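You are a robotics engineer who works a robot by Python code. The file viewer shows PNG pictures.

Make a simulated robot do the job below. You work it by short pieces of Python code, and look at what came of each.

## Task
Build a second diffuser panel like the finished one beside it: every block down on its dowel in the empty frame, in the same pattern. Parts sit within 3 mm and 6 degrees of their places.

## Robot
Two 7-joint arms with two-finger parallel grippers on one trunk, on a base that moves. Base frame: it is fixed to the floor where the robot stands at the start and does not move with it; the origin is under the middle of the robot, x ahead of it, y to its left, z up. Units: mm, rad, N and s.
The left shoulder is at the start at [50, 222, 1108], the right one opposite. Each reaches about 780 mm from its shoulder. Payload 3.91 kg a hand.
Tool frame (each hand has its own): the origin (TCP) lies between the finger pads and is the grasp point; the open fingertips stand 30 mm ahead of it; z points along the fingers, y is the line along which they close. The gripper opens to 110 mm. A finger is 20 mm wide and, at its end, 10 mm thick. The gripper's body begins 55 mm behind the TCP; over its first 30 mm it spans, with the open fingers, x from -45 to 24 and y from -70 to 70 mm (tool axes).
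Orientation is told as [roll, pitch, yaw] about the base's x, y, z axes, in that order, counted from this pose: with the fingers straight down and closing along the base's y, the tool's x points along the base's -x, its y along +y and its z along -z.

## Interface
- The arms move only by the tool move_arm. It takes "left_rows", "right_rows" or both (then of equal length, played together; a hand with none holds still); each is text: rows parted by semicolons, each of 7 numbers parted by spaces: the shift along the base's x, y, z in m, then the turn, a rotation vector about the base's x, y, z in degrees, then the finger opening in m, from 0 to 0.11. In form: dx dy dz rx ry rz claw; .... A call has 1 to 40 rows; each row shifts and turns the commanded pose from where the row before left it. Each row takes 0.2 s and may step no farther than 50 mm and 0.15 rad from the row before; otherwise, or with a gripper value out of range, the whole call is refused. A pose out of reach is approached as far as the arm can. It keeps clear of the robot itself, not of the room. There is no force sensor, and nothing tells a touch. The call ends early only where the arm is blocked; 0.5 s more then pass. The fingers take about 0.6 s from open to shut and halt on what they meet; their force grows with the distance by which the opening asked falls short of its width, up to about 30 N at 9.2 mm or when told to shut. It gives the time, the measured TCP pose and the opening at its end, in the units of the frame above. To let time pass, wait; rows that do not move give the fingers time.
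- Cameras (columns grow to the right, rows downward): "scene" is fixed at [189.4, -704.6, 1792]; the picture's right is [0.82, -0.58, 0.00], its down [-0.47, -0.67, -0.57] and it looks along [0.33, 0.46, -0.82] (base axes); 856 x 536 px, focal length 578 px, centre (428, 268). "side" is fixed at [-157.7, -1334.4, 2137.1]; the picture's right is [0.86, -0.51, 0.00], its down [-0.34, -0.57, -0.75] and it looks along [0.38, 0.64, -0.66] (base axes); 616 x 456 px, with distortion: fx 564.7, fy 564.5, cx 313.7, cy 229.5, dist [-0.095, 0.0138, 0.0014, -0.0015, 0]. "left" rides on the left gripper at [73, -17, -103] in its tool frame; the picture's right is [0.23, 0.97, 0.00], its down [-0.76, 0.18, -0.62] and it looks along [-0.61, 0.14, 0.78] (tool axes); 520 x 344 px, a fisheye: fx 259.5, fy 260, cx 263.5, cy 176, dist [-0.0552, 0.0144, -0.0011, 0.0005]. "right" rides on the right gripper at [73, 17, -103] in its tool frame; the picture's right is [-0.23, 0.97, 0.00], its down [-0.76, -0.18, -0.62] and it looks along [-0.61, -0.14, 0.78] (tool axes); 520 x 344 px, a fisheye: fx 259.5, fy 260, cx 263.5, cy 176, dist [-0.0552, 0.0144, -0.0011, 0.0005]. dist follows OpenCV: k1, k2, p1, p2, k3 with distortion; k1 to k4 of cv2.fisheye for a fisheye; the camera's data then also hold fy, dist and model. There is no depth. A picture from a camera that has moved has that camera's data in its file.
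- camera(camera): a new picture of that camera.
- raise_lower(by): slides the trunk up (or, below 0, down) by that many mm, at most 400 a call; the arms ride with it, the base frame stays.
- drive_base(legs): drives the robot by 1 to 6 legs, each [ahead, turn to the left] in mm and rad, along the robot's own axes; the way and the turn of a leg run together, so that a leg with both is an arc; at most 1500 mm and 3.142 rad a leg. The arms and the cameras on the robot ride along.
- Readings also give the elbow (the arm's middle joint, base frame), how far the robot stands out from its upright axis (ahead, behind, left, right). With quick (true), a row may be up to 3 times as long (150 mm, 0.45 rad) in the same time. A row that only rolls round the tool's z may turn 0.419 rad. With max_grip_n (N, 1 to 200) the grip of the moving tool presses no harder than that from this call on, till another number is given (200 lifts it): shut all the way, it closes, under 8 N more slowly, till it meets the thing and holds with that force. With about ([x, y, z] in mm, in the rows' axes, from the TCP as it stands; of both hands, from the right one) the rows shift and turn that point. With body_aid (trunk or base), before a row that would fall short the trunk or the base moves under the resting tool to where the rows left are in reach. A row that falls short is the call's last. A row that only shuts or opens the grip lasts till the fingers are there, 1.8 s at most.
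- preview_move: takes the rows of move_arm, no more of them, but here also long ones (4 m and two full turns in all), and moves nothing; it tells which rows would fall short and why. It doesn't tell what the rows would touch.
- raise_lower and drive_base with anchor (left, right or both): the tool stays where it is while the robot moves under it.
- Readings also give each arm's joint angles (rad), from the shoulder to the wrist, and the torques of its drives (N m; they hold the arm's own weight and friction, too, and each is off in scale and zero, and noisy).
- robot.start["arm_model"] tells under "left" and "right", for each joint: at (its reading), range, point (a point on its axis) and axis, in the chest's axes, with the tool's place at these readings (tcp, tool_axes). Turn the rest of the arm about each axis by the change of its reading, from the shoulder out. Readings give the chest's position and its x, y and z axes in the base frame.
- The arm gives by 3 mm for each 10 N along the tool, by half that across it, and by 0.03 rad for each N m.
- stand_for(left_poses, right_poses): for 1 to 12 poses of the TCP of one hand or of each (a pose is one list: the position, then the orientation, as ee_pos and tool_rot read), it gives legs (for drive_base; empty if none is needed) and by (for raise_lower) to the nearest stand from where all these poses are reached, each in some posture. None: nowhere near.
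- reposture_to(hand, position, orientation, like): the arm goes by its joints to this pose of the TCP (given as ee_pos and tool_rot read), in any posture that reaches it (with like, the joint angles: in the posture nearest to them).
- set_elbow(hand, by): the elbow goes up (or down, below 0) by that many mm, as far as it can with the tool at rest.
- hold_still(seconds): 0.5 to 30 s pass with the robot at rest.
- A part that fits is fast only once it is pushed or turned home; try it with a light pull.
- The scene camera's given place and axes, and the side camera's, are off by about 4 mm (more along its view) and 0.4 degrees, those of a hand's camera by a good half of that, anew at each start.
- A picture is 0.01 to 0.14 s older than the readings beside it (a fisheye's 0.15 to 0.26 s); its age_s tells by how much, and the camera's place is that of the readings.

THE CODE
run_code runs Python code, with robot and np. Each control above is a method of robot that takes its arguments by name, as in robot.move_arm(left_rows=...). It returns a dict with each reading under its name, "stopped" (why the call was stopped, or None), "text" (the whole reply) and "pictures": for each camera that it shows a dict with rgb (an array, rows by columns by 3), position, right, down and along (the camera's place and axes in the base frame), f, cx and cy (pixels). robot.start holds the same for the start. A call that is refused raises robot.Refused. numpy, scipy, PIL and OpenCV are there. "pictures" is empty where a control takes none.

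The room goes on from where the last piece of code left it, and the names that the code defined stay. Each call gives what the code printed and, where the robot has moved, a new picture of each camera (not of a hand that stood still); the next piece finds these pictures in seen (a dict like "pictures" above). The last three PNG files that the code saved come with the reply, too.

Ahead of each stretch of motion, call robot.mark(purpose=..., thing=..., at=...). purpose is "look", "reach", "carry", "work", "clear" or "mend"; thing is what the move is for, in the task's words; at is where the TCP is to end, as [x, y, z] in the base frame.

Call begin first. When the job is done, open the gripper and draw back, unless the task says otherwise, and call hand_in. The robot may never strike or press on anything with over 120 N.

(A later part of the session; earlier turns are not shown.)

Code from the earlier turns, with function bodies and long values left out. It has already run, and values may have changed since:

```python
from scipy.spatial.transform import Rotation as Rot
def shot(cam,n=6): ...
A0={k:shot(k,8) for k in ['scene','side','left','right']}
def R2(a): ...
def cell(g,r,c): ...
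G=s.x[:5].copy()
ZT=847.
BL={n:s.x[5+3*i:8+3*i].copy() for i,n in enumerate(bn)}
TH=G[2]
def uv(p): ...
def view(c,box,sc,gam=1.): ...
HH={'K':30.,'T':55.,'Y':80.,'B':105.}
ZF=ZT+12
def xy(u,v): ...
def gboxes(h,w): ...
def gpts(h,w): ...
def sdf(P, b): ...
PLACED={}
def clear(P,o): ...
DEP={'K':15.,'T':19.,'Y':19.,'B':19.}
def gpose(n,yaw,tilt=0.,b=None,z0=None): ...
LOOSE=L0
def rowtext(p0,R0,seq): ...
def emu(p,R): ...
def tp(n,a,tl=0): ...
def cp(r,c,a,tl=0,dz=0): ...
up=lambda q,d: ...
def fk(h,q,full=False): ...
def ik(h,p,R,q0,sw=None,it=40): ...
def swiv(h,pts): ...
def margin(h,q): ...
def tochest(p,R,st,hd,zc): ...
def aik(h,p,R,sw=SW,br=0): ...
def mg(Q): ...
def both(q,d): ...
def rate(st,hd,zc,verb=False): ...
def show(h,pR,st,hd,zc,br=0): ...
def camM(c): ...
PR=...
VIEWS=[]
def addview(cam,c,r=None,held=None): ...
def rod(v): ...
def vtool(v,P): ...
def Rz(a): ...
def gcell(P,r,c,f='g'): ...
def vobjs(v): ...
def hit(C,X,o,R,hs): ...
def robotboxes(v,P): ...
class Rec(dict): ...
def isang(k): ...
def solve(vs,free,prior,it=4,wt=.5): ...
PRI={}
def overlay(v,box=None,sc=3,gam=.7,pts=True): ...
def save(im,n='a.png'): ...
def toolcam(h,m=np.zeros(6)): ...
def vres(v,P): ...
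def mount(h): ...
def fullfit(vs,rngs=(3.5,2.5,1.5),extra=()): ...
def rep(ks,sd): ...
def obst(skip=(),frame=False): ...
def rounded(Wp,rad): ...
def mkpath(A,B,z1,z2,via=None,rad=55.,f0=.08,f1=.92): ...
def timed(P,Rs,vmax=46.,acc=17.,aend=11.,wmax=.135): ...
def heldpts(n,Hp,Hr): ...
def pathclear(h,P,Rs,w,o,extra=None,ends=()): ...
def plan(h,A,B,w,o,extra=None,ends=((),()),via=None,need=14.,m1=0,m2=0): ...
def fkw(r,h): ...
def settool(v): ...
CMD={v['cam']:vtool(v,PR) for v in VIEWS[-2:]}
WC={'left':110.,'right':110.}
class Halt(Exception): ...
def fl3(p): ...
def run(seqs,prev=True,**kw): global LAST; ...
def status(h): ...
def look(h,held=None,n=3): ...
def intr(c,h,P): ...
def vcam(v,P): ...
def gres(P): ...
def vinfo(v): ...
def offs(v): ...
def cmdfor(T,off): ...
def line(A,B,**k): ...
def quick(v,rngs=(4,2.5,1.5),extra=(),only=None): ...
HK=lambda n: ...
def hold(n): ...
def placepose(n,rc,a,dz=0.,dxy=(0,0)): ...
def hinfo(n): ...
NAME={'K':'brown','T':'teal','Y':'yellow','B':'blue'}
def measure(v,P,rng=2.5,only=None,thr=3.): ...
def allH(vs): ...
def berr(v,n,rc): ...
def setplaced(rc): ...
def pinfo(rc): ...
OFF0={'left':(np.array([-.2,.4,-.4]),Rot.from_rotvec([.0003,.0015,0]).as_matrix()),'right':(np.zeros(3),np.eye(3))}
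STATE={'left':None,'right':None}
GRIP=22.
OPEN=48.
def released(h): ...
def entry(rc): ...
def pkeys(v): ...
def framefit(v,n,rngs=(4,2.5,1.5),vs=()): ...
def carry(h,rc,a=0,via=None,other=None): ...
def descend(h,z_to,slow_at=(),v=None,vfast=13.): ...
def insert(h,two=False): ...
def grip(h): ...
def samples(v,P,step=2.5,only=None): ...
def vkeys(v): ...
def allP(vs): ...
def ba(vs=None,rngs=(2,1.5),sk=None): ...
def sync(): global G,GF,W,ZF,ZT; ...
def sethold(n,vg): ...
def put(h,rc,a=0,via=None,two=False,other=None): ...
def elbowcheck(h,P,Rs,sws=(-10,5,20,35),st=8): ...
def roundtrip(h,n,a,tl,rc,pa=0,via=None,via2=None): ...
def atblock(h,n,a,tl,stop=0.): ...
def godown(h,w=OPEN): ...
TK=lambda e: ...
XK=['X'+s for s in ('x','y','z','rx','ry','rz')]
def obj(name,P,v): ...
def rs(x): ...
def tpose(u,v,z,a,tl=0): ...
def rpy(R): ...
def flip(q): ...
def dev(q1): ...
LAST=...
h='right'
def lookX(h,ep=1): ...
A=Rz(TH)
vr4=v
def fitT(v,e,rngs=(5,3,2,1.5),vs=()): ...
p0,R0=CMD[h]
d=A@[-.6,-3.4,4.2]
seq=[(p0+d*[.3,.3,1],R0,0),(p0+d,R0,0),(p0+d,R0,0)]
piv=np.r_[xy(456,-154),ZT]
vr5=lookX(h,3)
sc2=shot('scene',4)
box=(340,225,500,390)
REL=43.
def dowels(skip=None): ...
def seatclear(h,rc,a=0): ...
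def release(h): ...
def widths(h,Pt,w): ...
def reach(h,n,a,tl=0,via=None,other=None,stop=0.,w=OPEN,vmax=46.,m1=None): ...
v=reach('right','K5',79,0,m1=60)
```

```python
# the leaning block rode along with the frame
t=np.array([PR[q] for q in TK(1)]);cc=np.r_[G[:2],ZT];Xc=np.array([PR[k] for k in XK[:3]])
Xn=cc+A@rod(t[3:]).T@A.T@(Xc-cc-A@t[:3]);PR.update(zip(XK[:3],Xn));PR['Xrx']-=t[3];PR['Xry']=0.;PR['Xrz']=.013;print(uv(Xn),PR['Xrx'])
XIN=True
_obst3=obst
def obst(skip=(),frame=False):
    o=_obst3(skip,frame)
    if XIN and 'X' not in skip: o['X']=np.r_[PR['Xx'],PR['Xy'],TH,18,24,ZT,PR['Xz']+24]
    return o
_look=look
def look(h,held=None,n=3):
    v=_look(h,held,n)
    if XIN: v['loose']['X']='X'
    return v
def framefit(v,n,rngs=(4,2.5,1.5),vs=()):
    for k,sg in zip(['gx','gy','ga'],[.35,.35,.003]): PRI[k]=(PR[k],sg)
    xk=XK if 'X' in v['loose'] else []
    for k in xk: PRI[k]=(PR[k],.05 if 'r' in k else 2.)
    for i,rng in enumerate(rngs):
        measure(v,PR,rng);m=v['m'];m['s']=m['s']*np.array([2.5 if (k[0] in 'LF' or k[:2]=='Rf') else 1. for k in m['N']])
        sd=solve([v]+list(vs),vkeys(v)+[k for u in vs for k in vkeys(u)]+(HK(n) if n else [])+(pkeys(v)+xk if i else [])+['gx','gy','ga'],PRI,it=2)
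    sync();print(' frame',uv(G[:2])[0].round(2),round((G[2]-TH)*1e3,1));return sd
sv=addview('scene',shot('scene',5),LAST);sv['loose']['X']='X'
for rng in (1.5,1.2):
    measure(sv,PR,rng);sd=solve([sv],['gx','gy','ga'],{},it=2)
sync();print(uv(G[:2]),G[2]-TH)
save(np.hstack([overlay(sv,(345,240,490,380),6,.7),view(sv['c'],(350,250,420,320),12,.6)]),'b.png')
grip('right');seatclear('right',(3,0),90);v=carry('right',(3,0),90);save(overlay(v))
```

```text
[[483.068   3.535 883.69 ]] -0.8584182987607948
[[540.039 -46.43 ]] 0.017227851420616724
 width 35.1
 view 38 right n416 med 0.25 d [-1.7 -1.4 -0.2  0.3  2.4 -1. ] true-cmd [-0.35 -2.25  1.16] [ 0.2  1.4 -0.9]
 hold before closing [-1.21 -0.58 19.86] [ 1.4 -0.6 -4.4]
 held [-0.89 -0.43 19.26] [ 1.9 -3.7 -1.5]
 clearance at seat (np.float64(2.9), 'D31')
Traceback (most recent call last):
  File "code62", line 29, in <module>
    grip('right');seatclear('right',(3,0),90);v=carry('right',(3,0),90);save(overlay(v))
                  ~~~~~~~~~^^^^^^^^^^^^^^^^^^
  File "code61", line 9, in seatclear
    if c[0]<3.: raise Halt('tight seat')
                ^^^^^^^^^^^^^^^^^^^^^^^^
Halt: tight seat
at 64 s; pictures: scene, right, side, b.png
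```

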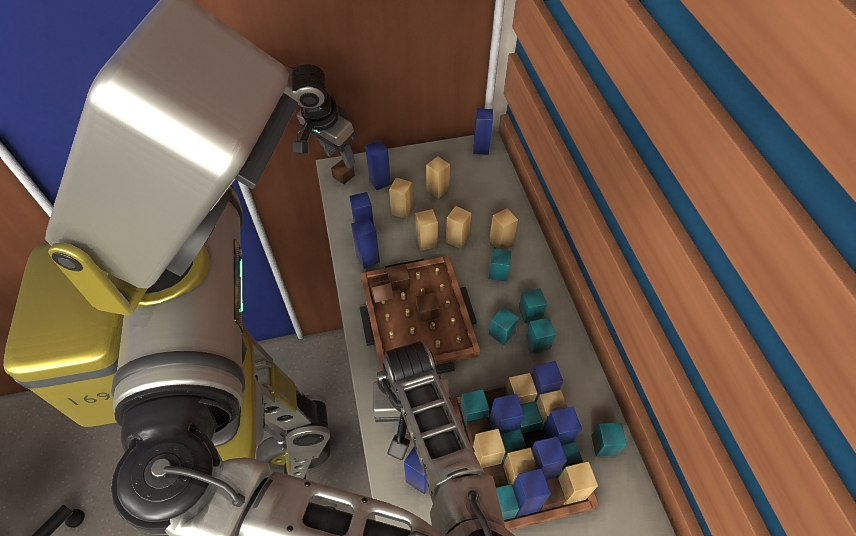

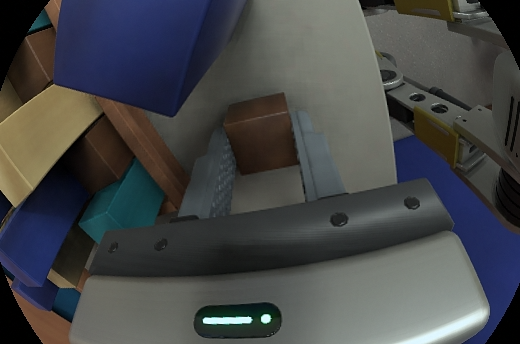

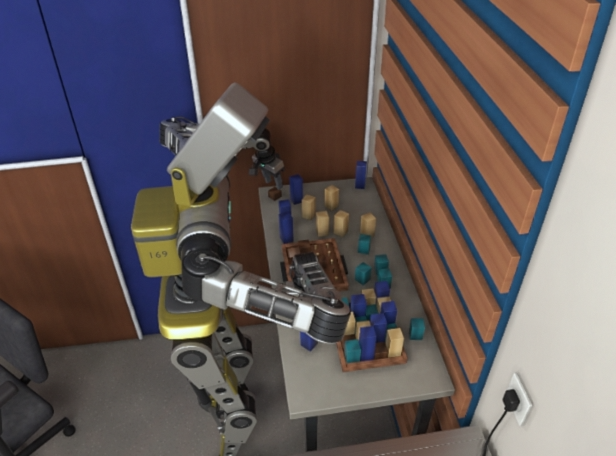

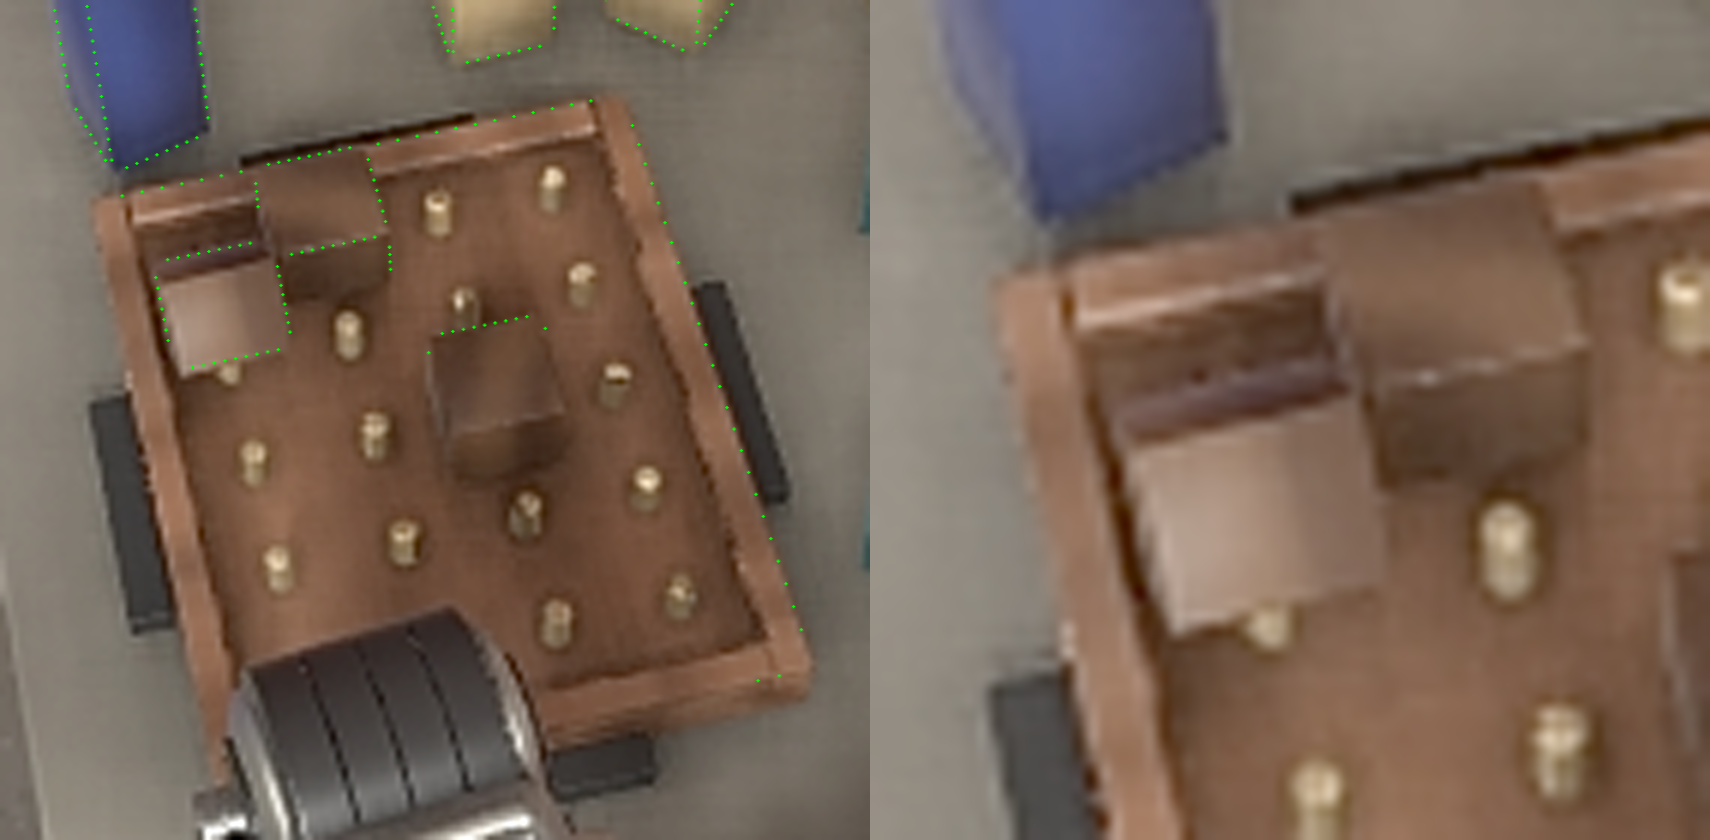

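```python
def seatclear(h,rc,a=0):
    p,R=placepose(STATE[h]['n'],rc,a,-2.5);o=obst();o.update(dowels(rc));c=clear(gpts(h,REL)@R.T+p,o);print(' clearance at seat',c)
    if c[0]<2.3: raise Halt('tight seat')
OFF0['right']=(np.array([-.7,-1.5,.2]),np.eye(3))
v=carry('right',(3,0),90);save(overlay(v));print(uv([PR[k] for k in XK[:3]]),[round(PR[k],3) for k in XK[3:]])
```

```text
carry {'up': 45, 'down': 15, 'minclear': (np.float64(18.0), 'frame')}
 t66.8 right err [-0.2  0.5  0.5] [ 2. -2.  0.] w 35.1 q [ 1.46 -0.06 -1.81  1.75 -1.72  1.36 -2.93] elb [ 529. -361. 1191.] zc 1226.4
 frame [540.12 -46.41] 15.8
 view 39 right n369 med 0.25 d [-1.1 -0.8  0.  -0.3  0.6 -0.3] true-cmd [-1.15 -0.67  0.2 ] [ 2.2 -2.7  0.8]
 held [-0.92 -0.51 19.32] [ 2.3 -4.2 -2.4]
 block bottom vs seat (u,v,z) [-0.56  0.71 25.12] yaw,pitch,roll mrad [ 3.1 -3.5 -2.1]
[[483.415   2.949 883.239]] [np.float64(-0.866), np.float64(-0.012), np.float64(0.03)]
at 67 s; pictures: scene, right, side, a.png
```

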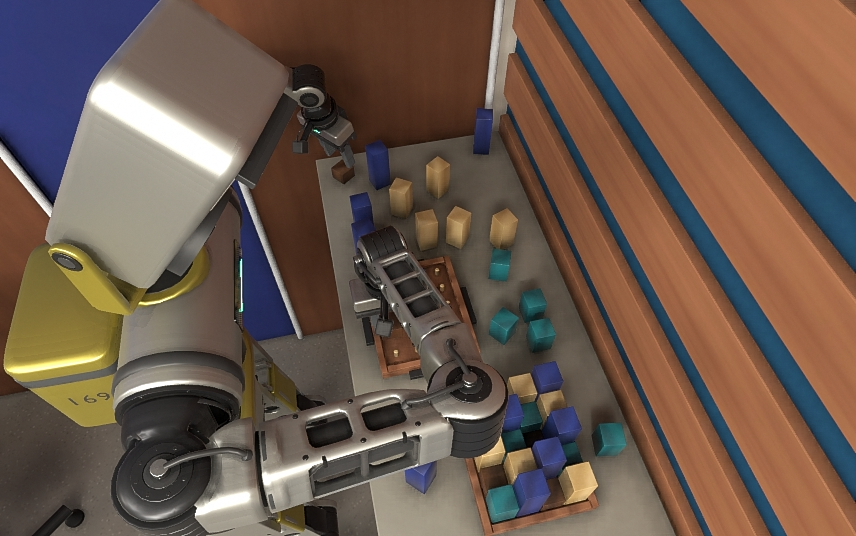

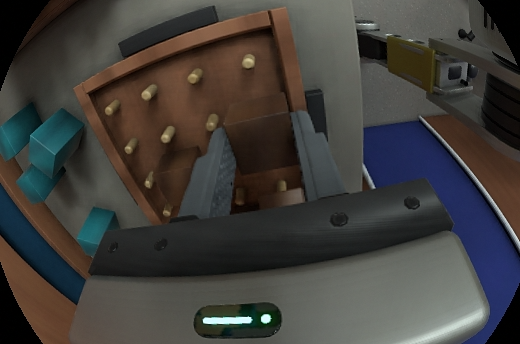

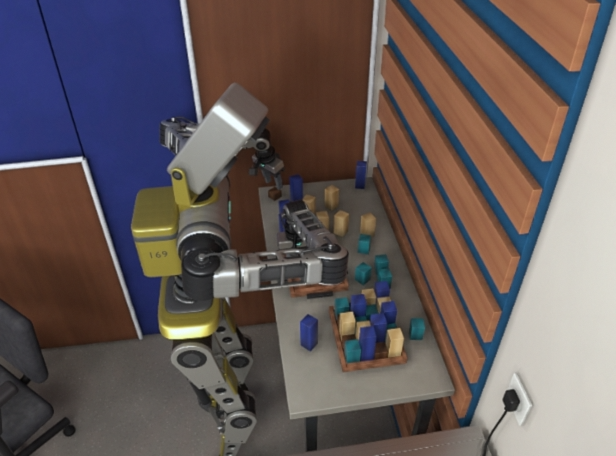

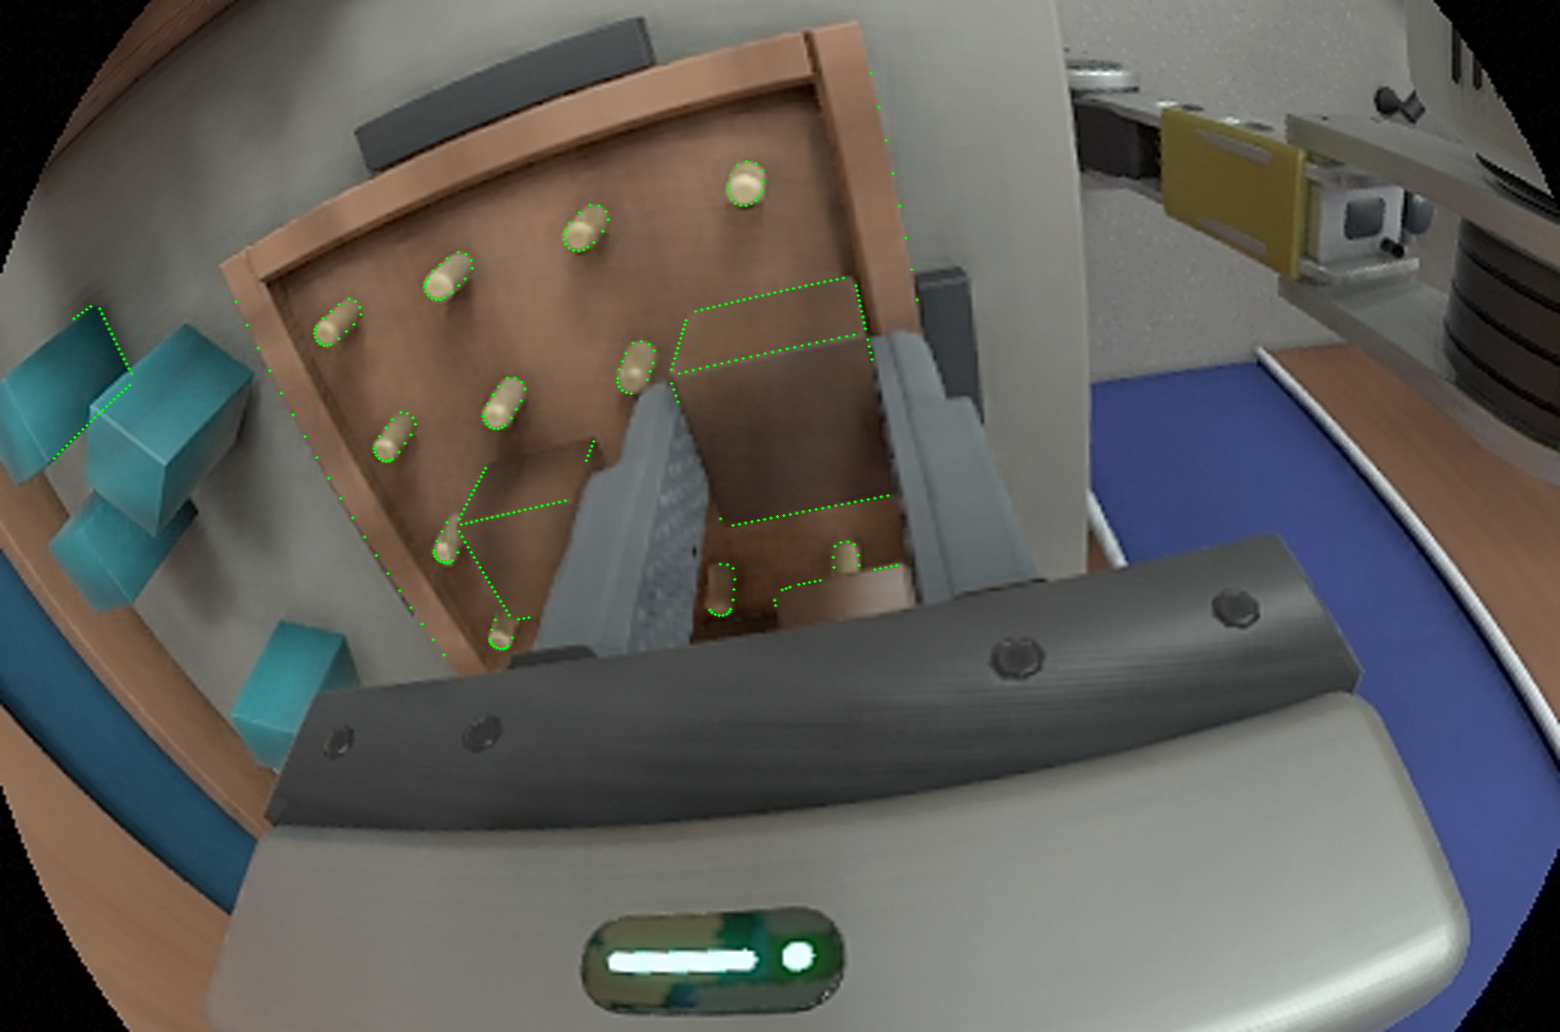

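```python
def descend(h,z_to,slow_at=(),v=None,vfast=13.):
    s=STATE[h];n,rc,a=s['n'],s['rc'],s['pa'];first=v is None;v=v or s['vh'];op,oR=offs(v)
    if first: op=.7*op+.3*OFF0[h][0]
    rv=Rot.from_matrix(oR).as_rotvec();rv[2]*=.3;off=(op,rod(rv));z=s['err'][0][2];zs=[]
    marks=sorted([m for m in slow_at if z_to<m<z+1],reverse=True)
    for j,m in enumerate(marks):
        top=m+2.5
        if z-top>1.5:
            k=int(np.ceil((z-top)/(vfast if zs else 8.5)));zs+=list(np.linspace(z,top,k+1)[1:]);z=top
        z=max(z-5,z_to);zs.append(z)
    if z>z_to:
        k=int(np.ceil((z-z_to)/(vfast if z-z_to>25 else 8)));zs+=list(np.linspace(z,z_to,k+1)[1:])
    return [cmdfor(placepose(n,rc,a,zz,s.get('dxy',(0,0))),off)+(GRIP,) for zz in zs]
v=insert('right');save(overlay(v))
st_=uv(LAST['chest position'])[0][:2]
for tl in (10,13,16):
    p,R=tp('T5',-11,tl);print(tl,clear(gpts('right',48)@R.T+p,obst(['T5'])),clear(gpts('right',48)@R.T+p,{'back':obst()['back']}),show('right',(p,R),st_,-2,1227))
```

```text
t68.0 right err [0.1 1.  1.6] [ 3. -1.  4.] w 35.1 q [ 1.42 -0.07 -1.86  1.7  -1.76  1.32 -2.94] elb [ 526. -359. 1174.] zc 1226.6
 frame [540.15 -46.18] 15.9
 view 40 right n313 med 0.30 d [-0.8 -1.3 -0.2 -0.2  0.9 -0.1] true-cmd [-0.13 -0.71  2.04] [ 1.5 -1.2  3.1]
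 held [-0.91 -0.43 19.55] [ 1.  -2.5 -0.6]
 block bottom vs seat (u,v,z) [ 0.53  0.17 -0.38] yaw,pitch,roll mrad [1.  2.9 2.4]
10 (np.float64(15.3), 'F23') (np.float64(20.2), 'back') m0.78 j2 sw  5 [-70.  50.] q4 1.00 ev -345
13 (np.float64(11.5), 'F23') (np.float64(25.3), 'back') m0.81 j2 sw  5 [-70.  50.] q4 1.08 ev -348
16 (np.float64(7.2), 'F23') (np.float64(30.5), 'back') m0.84 j2 sw  5 [-70.  50.] q4 1.15 ev -351
at 68 s; pictures: scene, right, side, a.png
```

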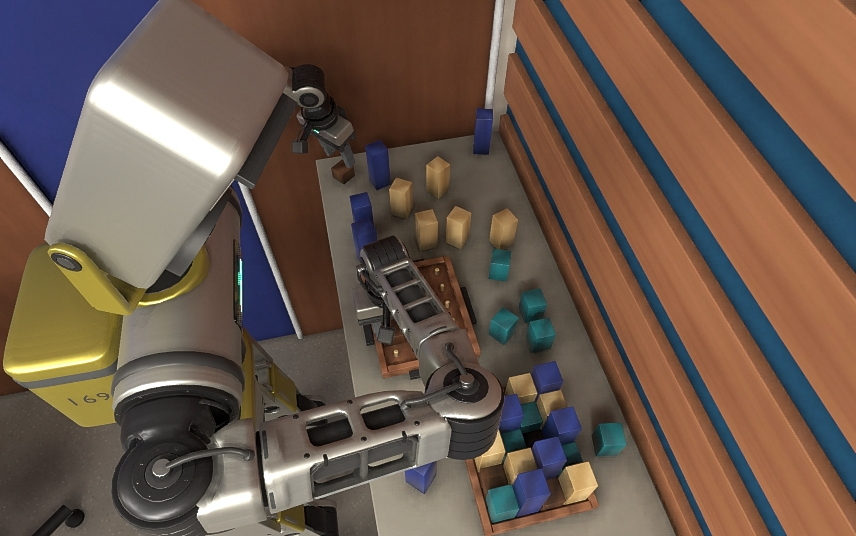

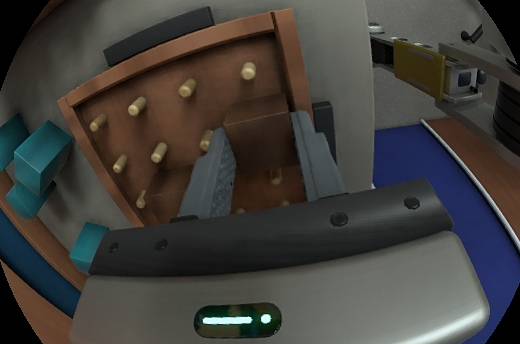

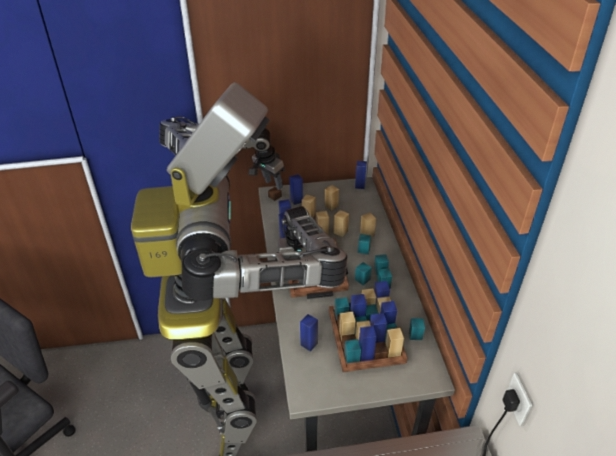

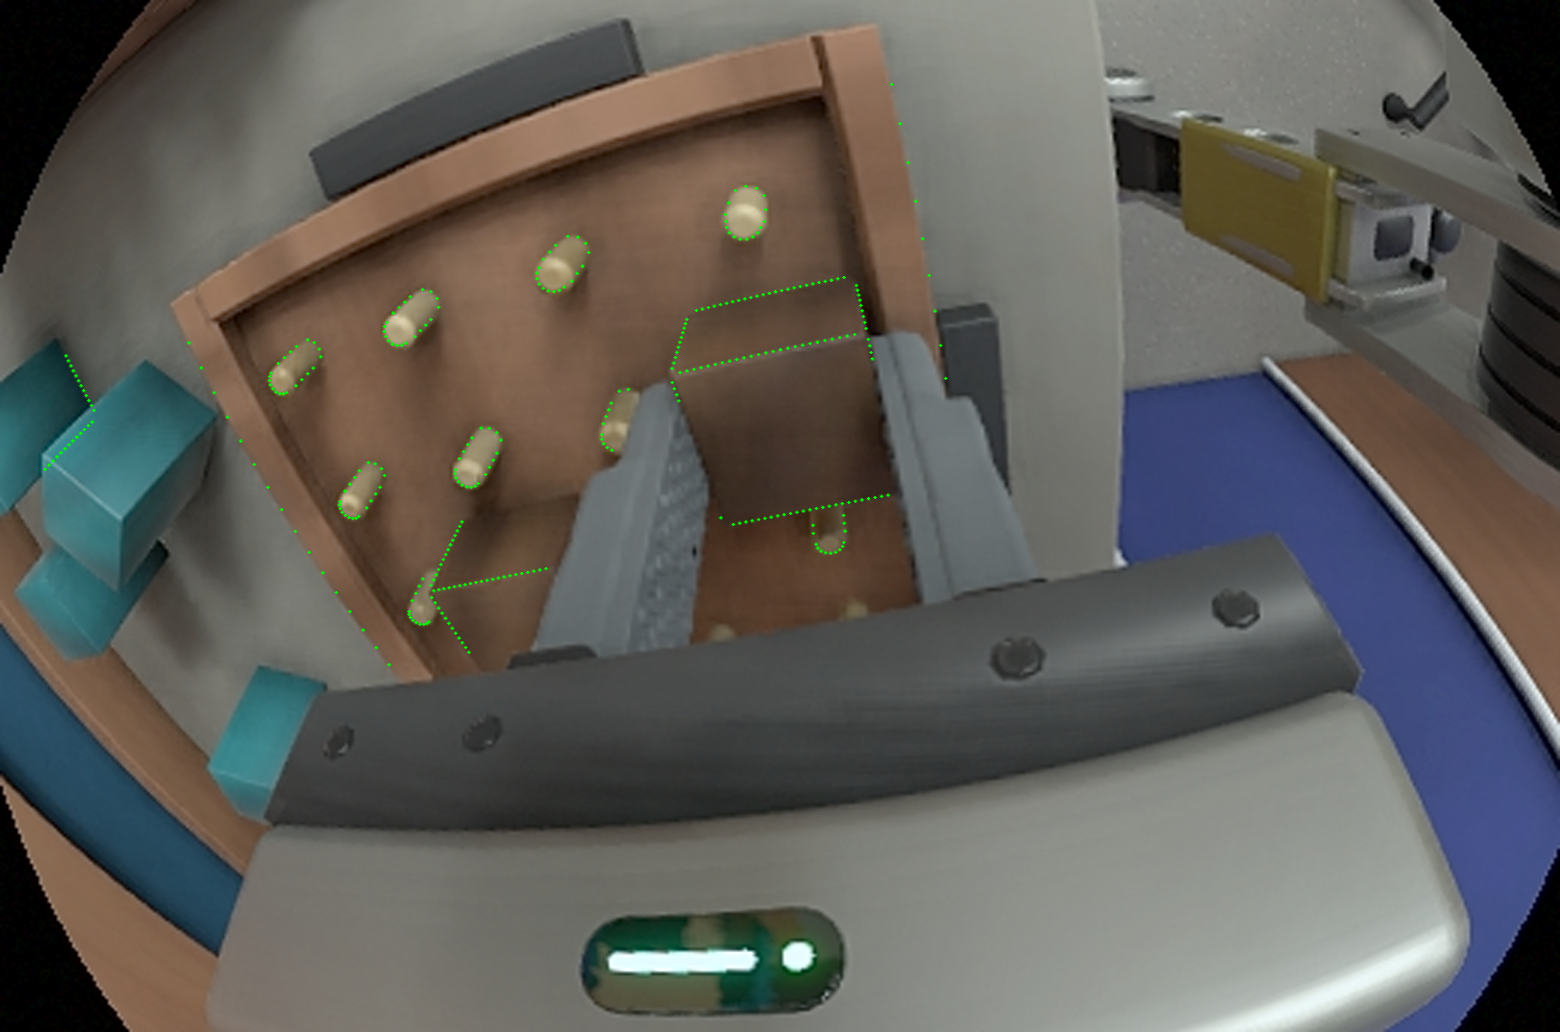

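```python
old={e:[PR[k] for k in TK(e)] for e in (1,2,3)}
TK=lambda e:['Q%d%s'%(e,s) for s in ('x','y','z','rx','ry','rz')]
for e in old: PR.update(zip(TK(e),old[e]))
for nn,(x,y) in {'T1':(673.04,-251.7),'T2':(665.3,-358.4),'T3':(593.4,-361.3)}.items(): PR[nn+'x']=x+(PR['T4x']-636.2);PR[nn+'y']=y+(PR['T4y']+413.9)
vs=[VIEWS[i] for i in (0,1,2,4,5,6,7,8)]
for rng in (2.5,1.5,1.5):
    for u in vs: measure(u,PR,rng,only=lambda n:n in('LT1','LT2','LT3','LT4'))
    sd=solve(vs,[nn+s for nn in ('T1','T2','T3','T4') for s in 'xya'],{},it=2)
sync()
for nn in sorted(LOOSE): print(nn,uv(BL[nn][:2])[0].round(1),round(np.degrees(BL[nn][2]-TH)%90,1))
save(overlay(STATE['right']['vf']))
```

```text
B1 [532.4 310.2] 17.4
B2 [476.3 174.1] 4.0
B3 [471.6 108.2] 15.3
B4 [781.6 361.9] 73.3
B5 [ 481.5 -336.9] 44.1
K1 [456.7 346.5] 37.7
T1 [717.8  16. ] 67.5
T2 [749.5 -86.6] 1.2
T3 [ 684.2 -115.9] 36.4
T4 [ 743.2 -149. ] 0.8
T5 [ 786.3 -353.1] 79.2
Y1 [564.  217.8] 55.0
Y2 [652.5 258.3] 33.2
Y3 [596.1 123.1] 2.5
Y4 [659.9 114.9] 46.4
Y5 [746.2  88.8] 18.8
at 68 s; pictures: a.png
```

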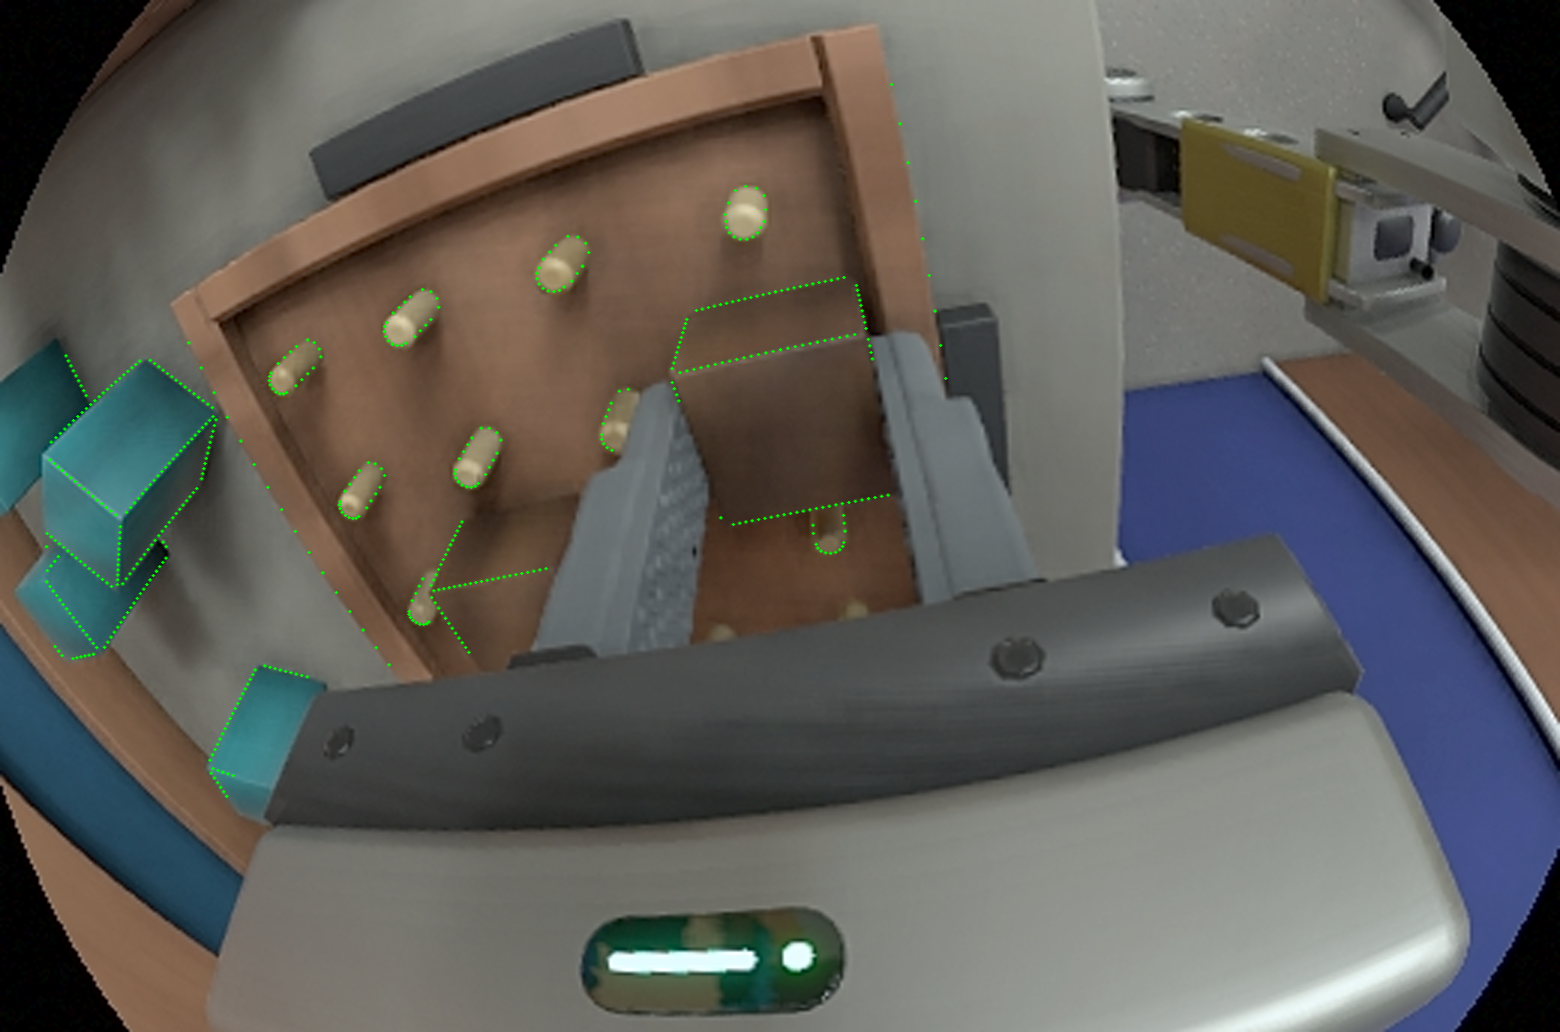

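```python
OFF0['right']=(np.array([-.5,-1.,.2]),np.eye(3))
v=reach('right','T5',-11,9,stop=40);save(overlay(v),'a.png')
robot.mark(purpose='reach',thing='brown block',at=fl3(tp('K1',38,12)[0]))
v=godown('left');save(overlay(v),'b.png')
```

```text
reach T5 {'up': 60, 'down': 90, 'minclear': (np.float64(6.0), 'P30')}
 released, width 43.4
 t73.6 right err [-0.5  0.7 -0.6] [-1.  3. -1.] w 47.9 q [ 1.48  0.38 -1.72  1.03 -1.67  1.27 -2.31] elb [ 512. -492. 1200.] zc 1226.9
 view 41 right n338 med 0.25 d [-0.4  0.4  0.6  1.   0.3 -0.1] true-cmd [-0.45  0.84  0.15] [ 0.2  3.7 -2.2]
 grasp err (tool x,y,z) [0.85 1.66 0.05] block upd [-0.111 -0.006  0.003]
 t74.9 left err [1.6 1.3 0.4] [-5. -1.  4.] w 48.3 q [ 1.92  2.05 -2.31  2.    1.08 -1.12  0.82] elb [ 147.  330. 1170.] zc 1228.0
 view 42 left n308 med 0.19 d [-0.9  0.  -0.4  0.8  0.5  1.1] true-cmd [-0.85  1.39 -0.8 ] [-4.2  0.2  5.4]
 grasp err (tool x,y,z) [-0.17  0.94  0.5 ] block upd [-0.151 -0.055  0.002]
at 75 s; pictures: scene, right, left, side, a.png, b.png
```

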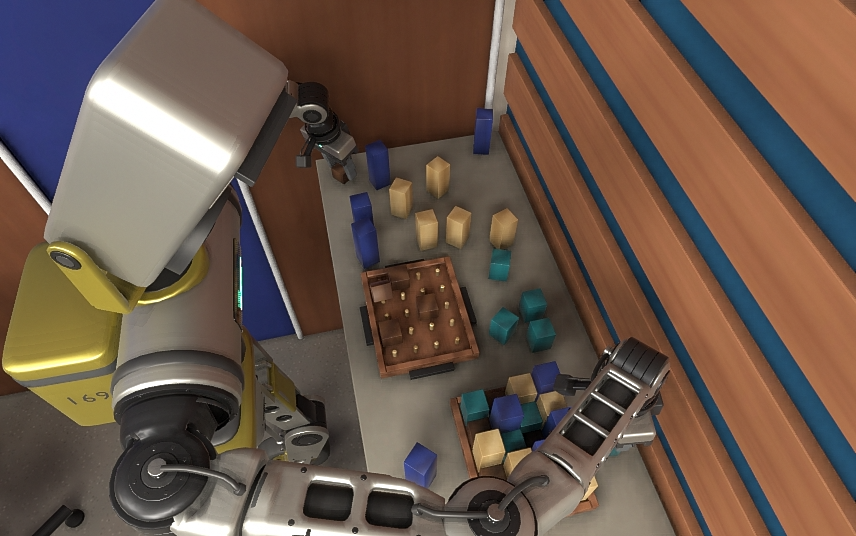

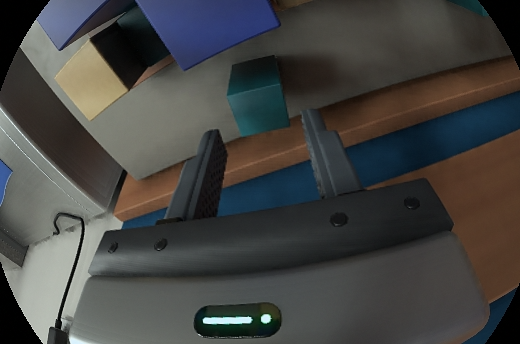

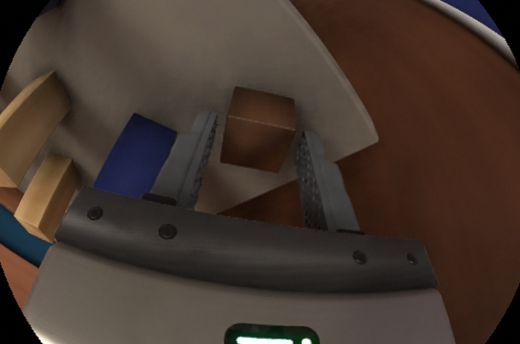

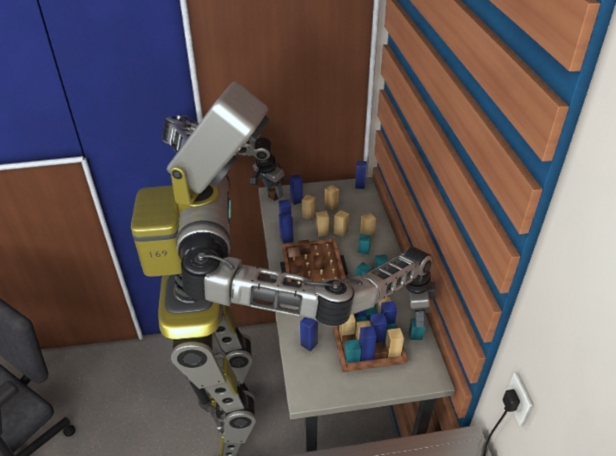

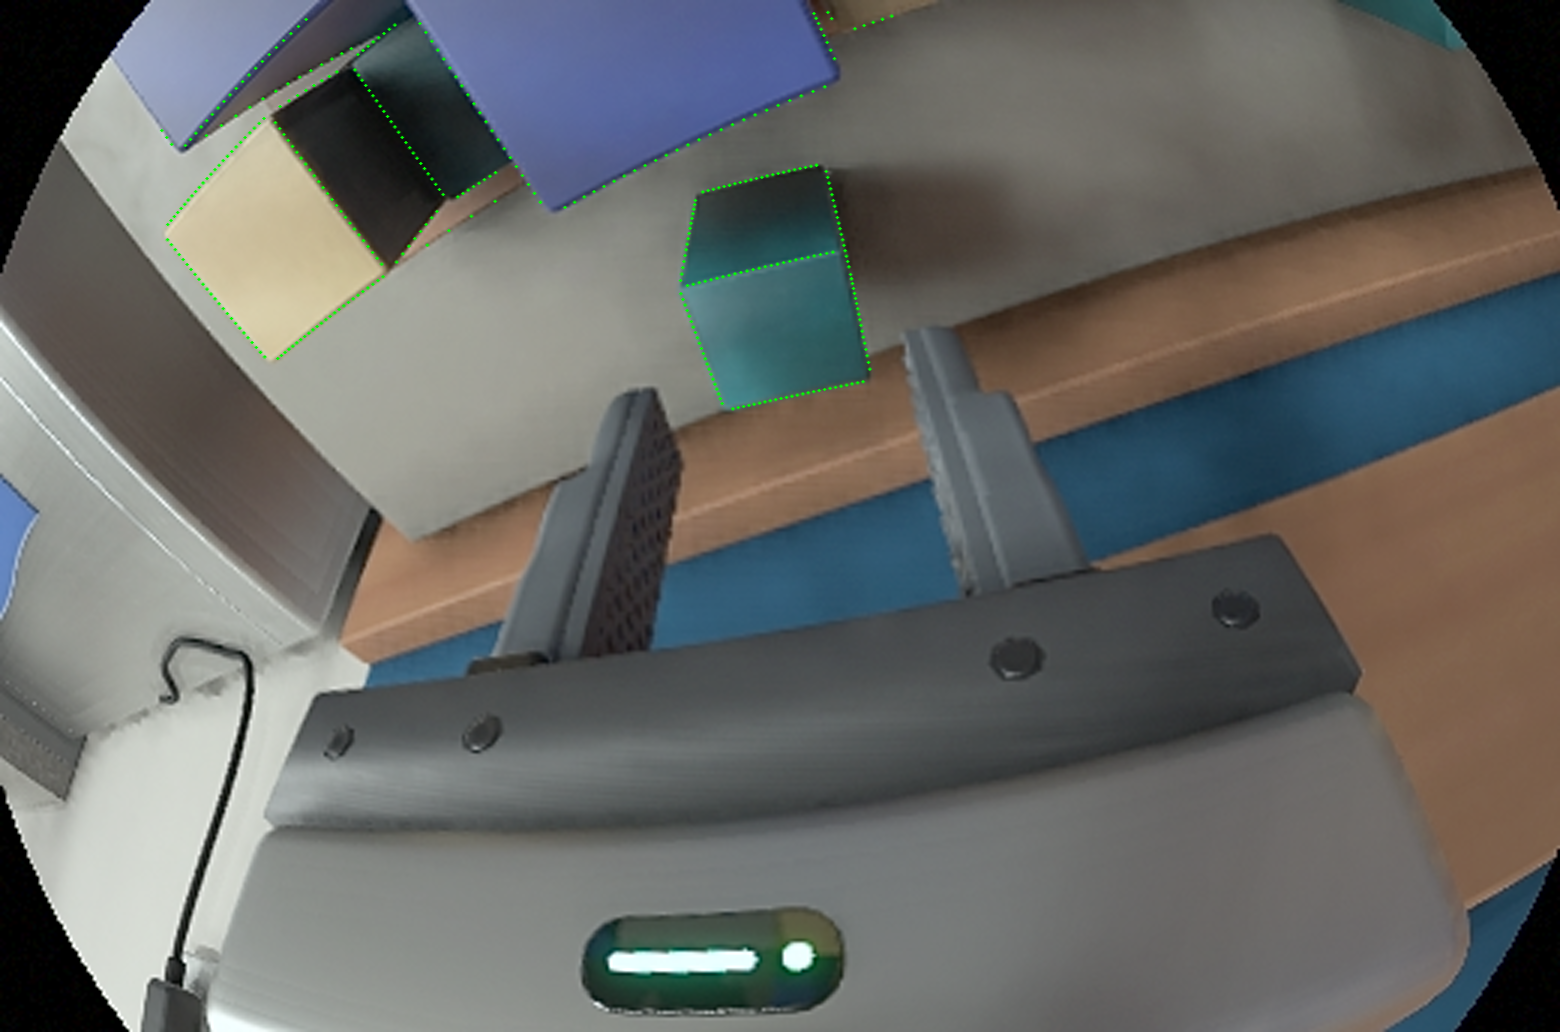

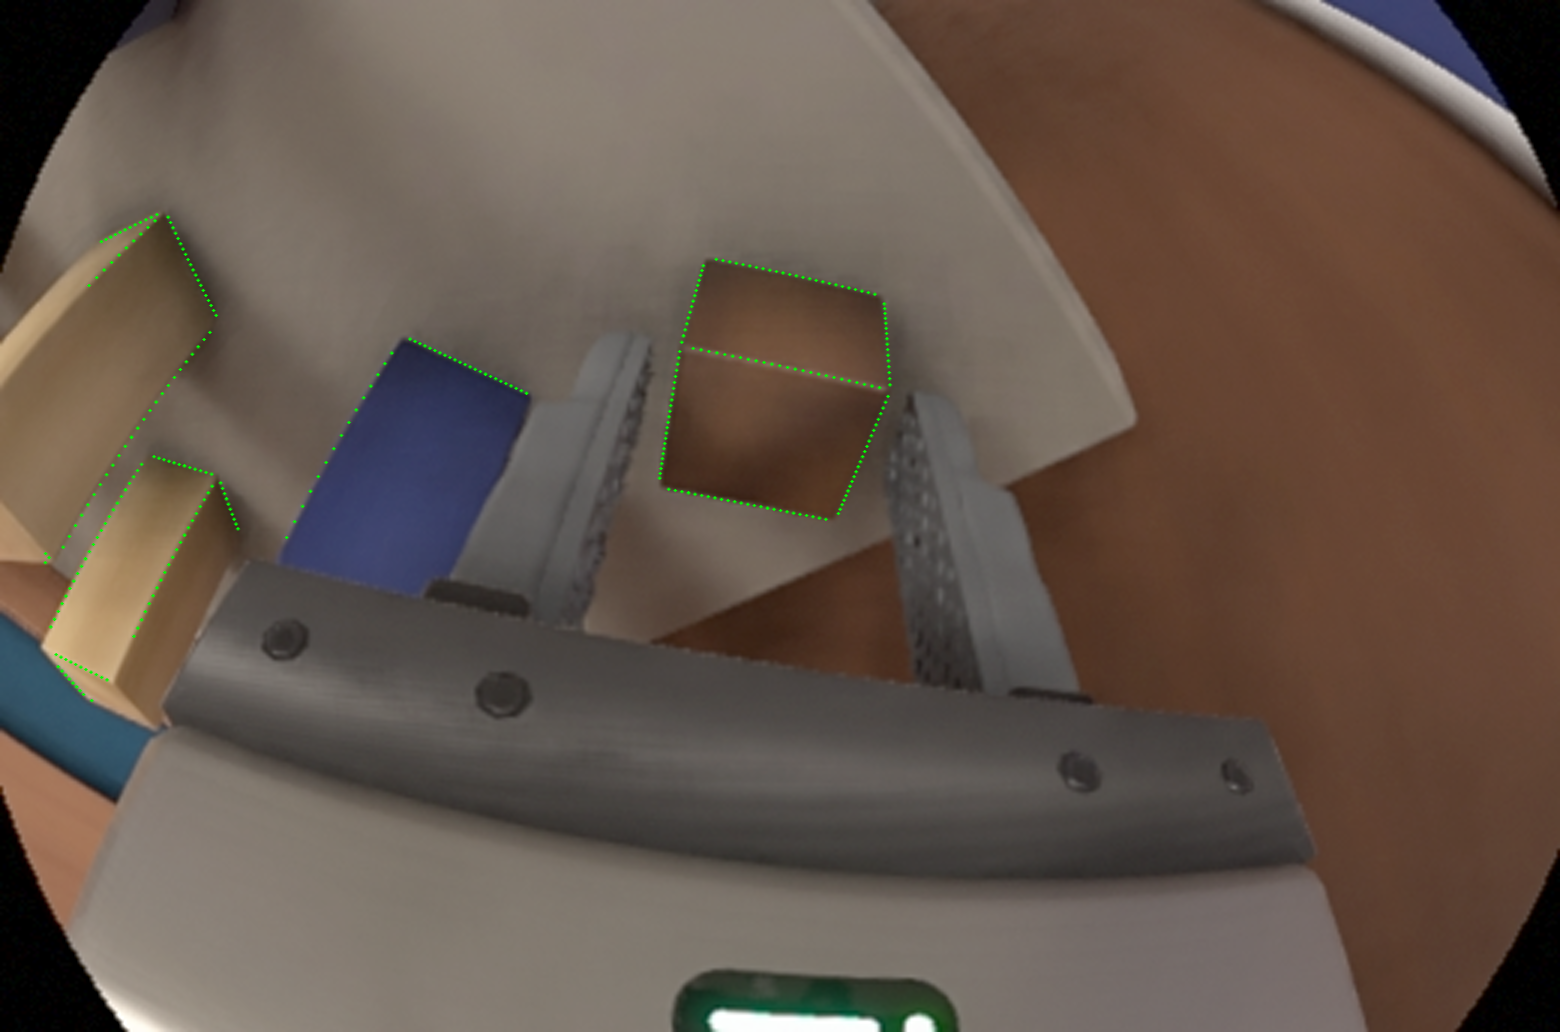

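```python
v=put('left',(4,2),0,via=xy(570,170));save(overlay(STATE['left']['vh']),'a.png');print(uv([PR[k] for k in XK[:3]]),[round(PR[k],3) for k in XK[3:]]);print([pinfo(rc) for rc in PLACED])
```

```text
width 35.2
 view 43 left n291 med 0.21 d [-1.1 -0.5 -1.1  0.7  0.6  1. ] true-cmd [-0.85  0.76 -1.35] [-4.6 -0.5  5.2]
 hold before closing [-1.22 -0.16 19.55] [ -2.9 209.7   8.6]
 held [-1.34 -0.   19.86] [ -1.4 207.5   1.5]
 clearance at seat (np.float64(2.5), 'D32')
 carry {'up': 135, 'down': 45, 'minclear': (np.float64(19.2), 'B1')}
 t80.0 left err [ 1.1 -0.9 -0.7] [-5. -4.  2.] w 35.2 q [ 1.6   0.4  -2.    2.05  1.18 -1.23  1.81] elb [ 535.  145. 1234.] zc 1229.9
 frame [539.39 -46.72] 0.9
 view 44 left n1307 med 0.25 d [-0.8 -0.  -0.  -0.  -0.2  1.1] true-cmd [-0.08 -0.94 -0.66] [-4.5 -3.   2.5]
 held [-1.36 -0.04 19.88] [ -1.4 206.7   2.1]
 block bottom vs seat (u,v,z) [ 2.84 -0.9  24.83] yaw,pitch,roll mrad [16.8 -5.5 -1.8]
 t81.2 left err [0.7 1.3 1.6] [-7. -5.  0.] w 35.2 q [ 1.55  0.39 -2.03  2.02  1.11 -1.2   1.8 ] elb [ 533.  143. 1219.] zc 1230.0
 frame [539.17 -46.77] -2.3
 view 45 left n1123 med 0.23 d [-0.7 -0.6  0.2  0.2 -0.6  0.3] true-cmd [-0.29  0.22  1.45] [-5.2 -4.9  0.4]
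 held [-1.31 -0.   19.71] [  0.4 208.2   0.5]
 block bottom vs seat (u,v,z) [0.   0.61 0.17] yaw,pitch,roll mrad [ 4.3 -0.6 -2. ]
[[481.943   3.039 884.756]] [np.float64(-0.799), np.float64(0.002), np.float64(0.042)]
['K(2, 2) u0.02 v0.06 z0.09 a-1.1deg', 'K(0, 1) u0.25 v0.02 z0.00 a-0.1deg', 'K(3, 0) u0.24 v0.11 z0.00 a-0.0deg']
at 81 s; pictures: scene, left, side, a.png
```

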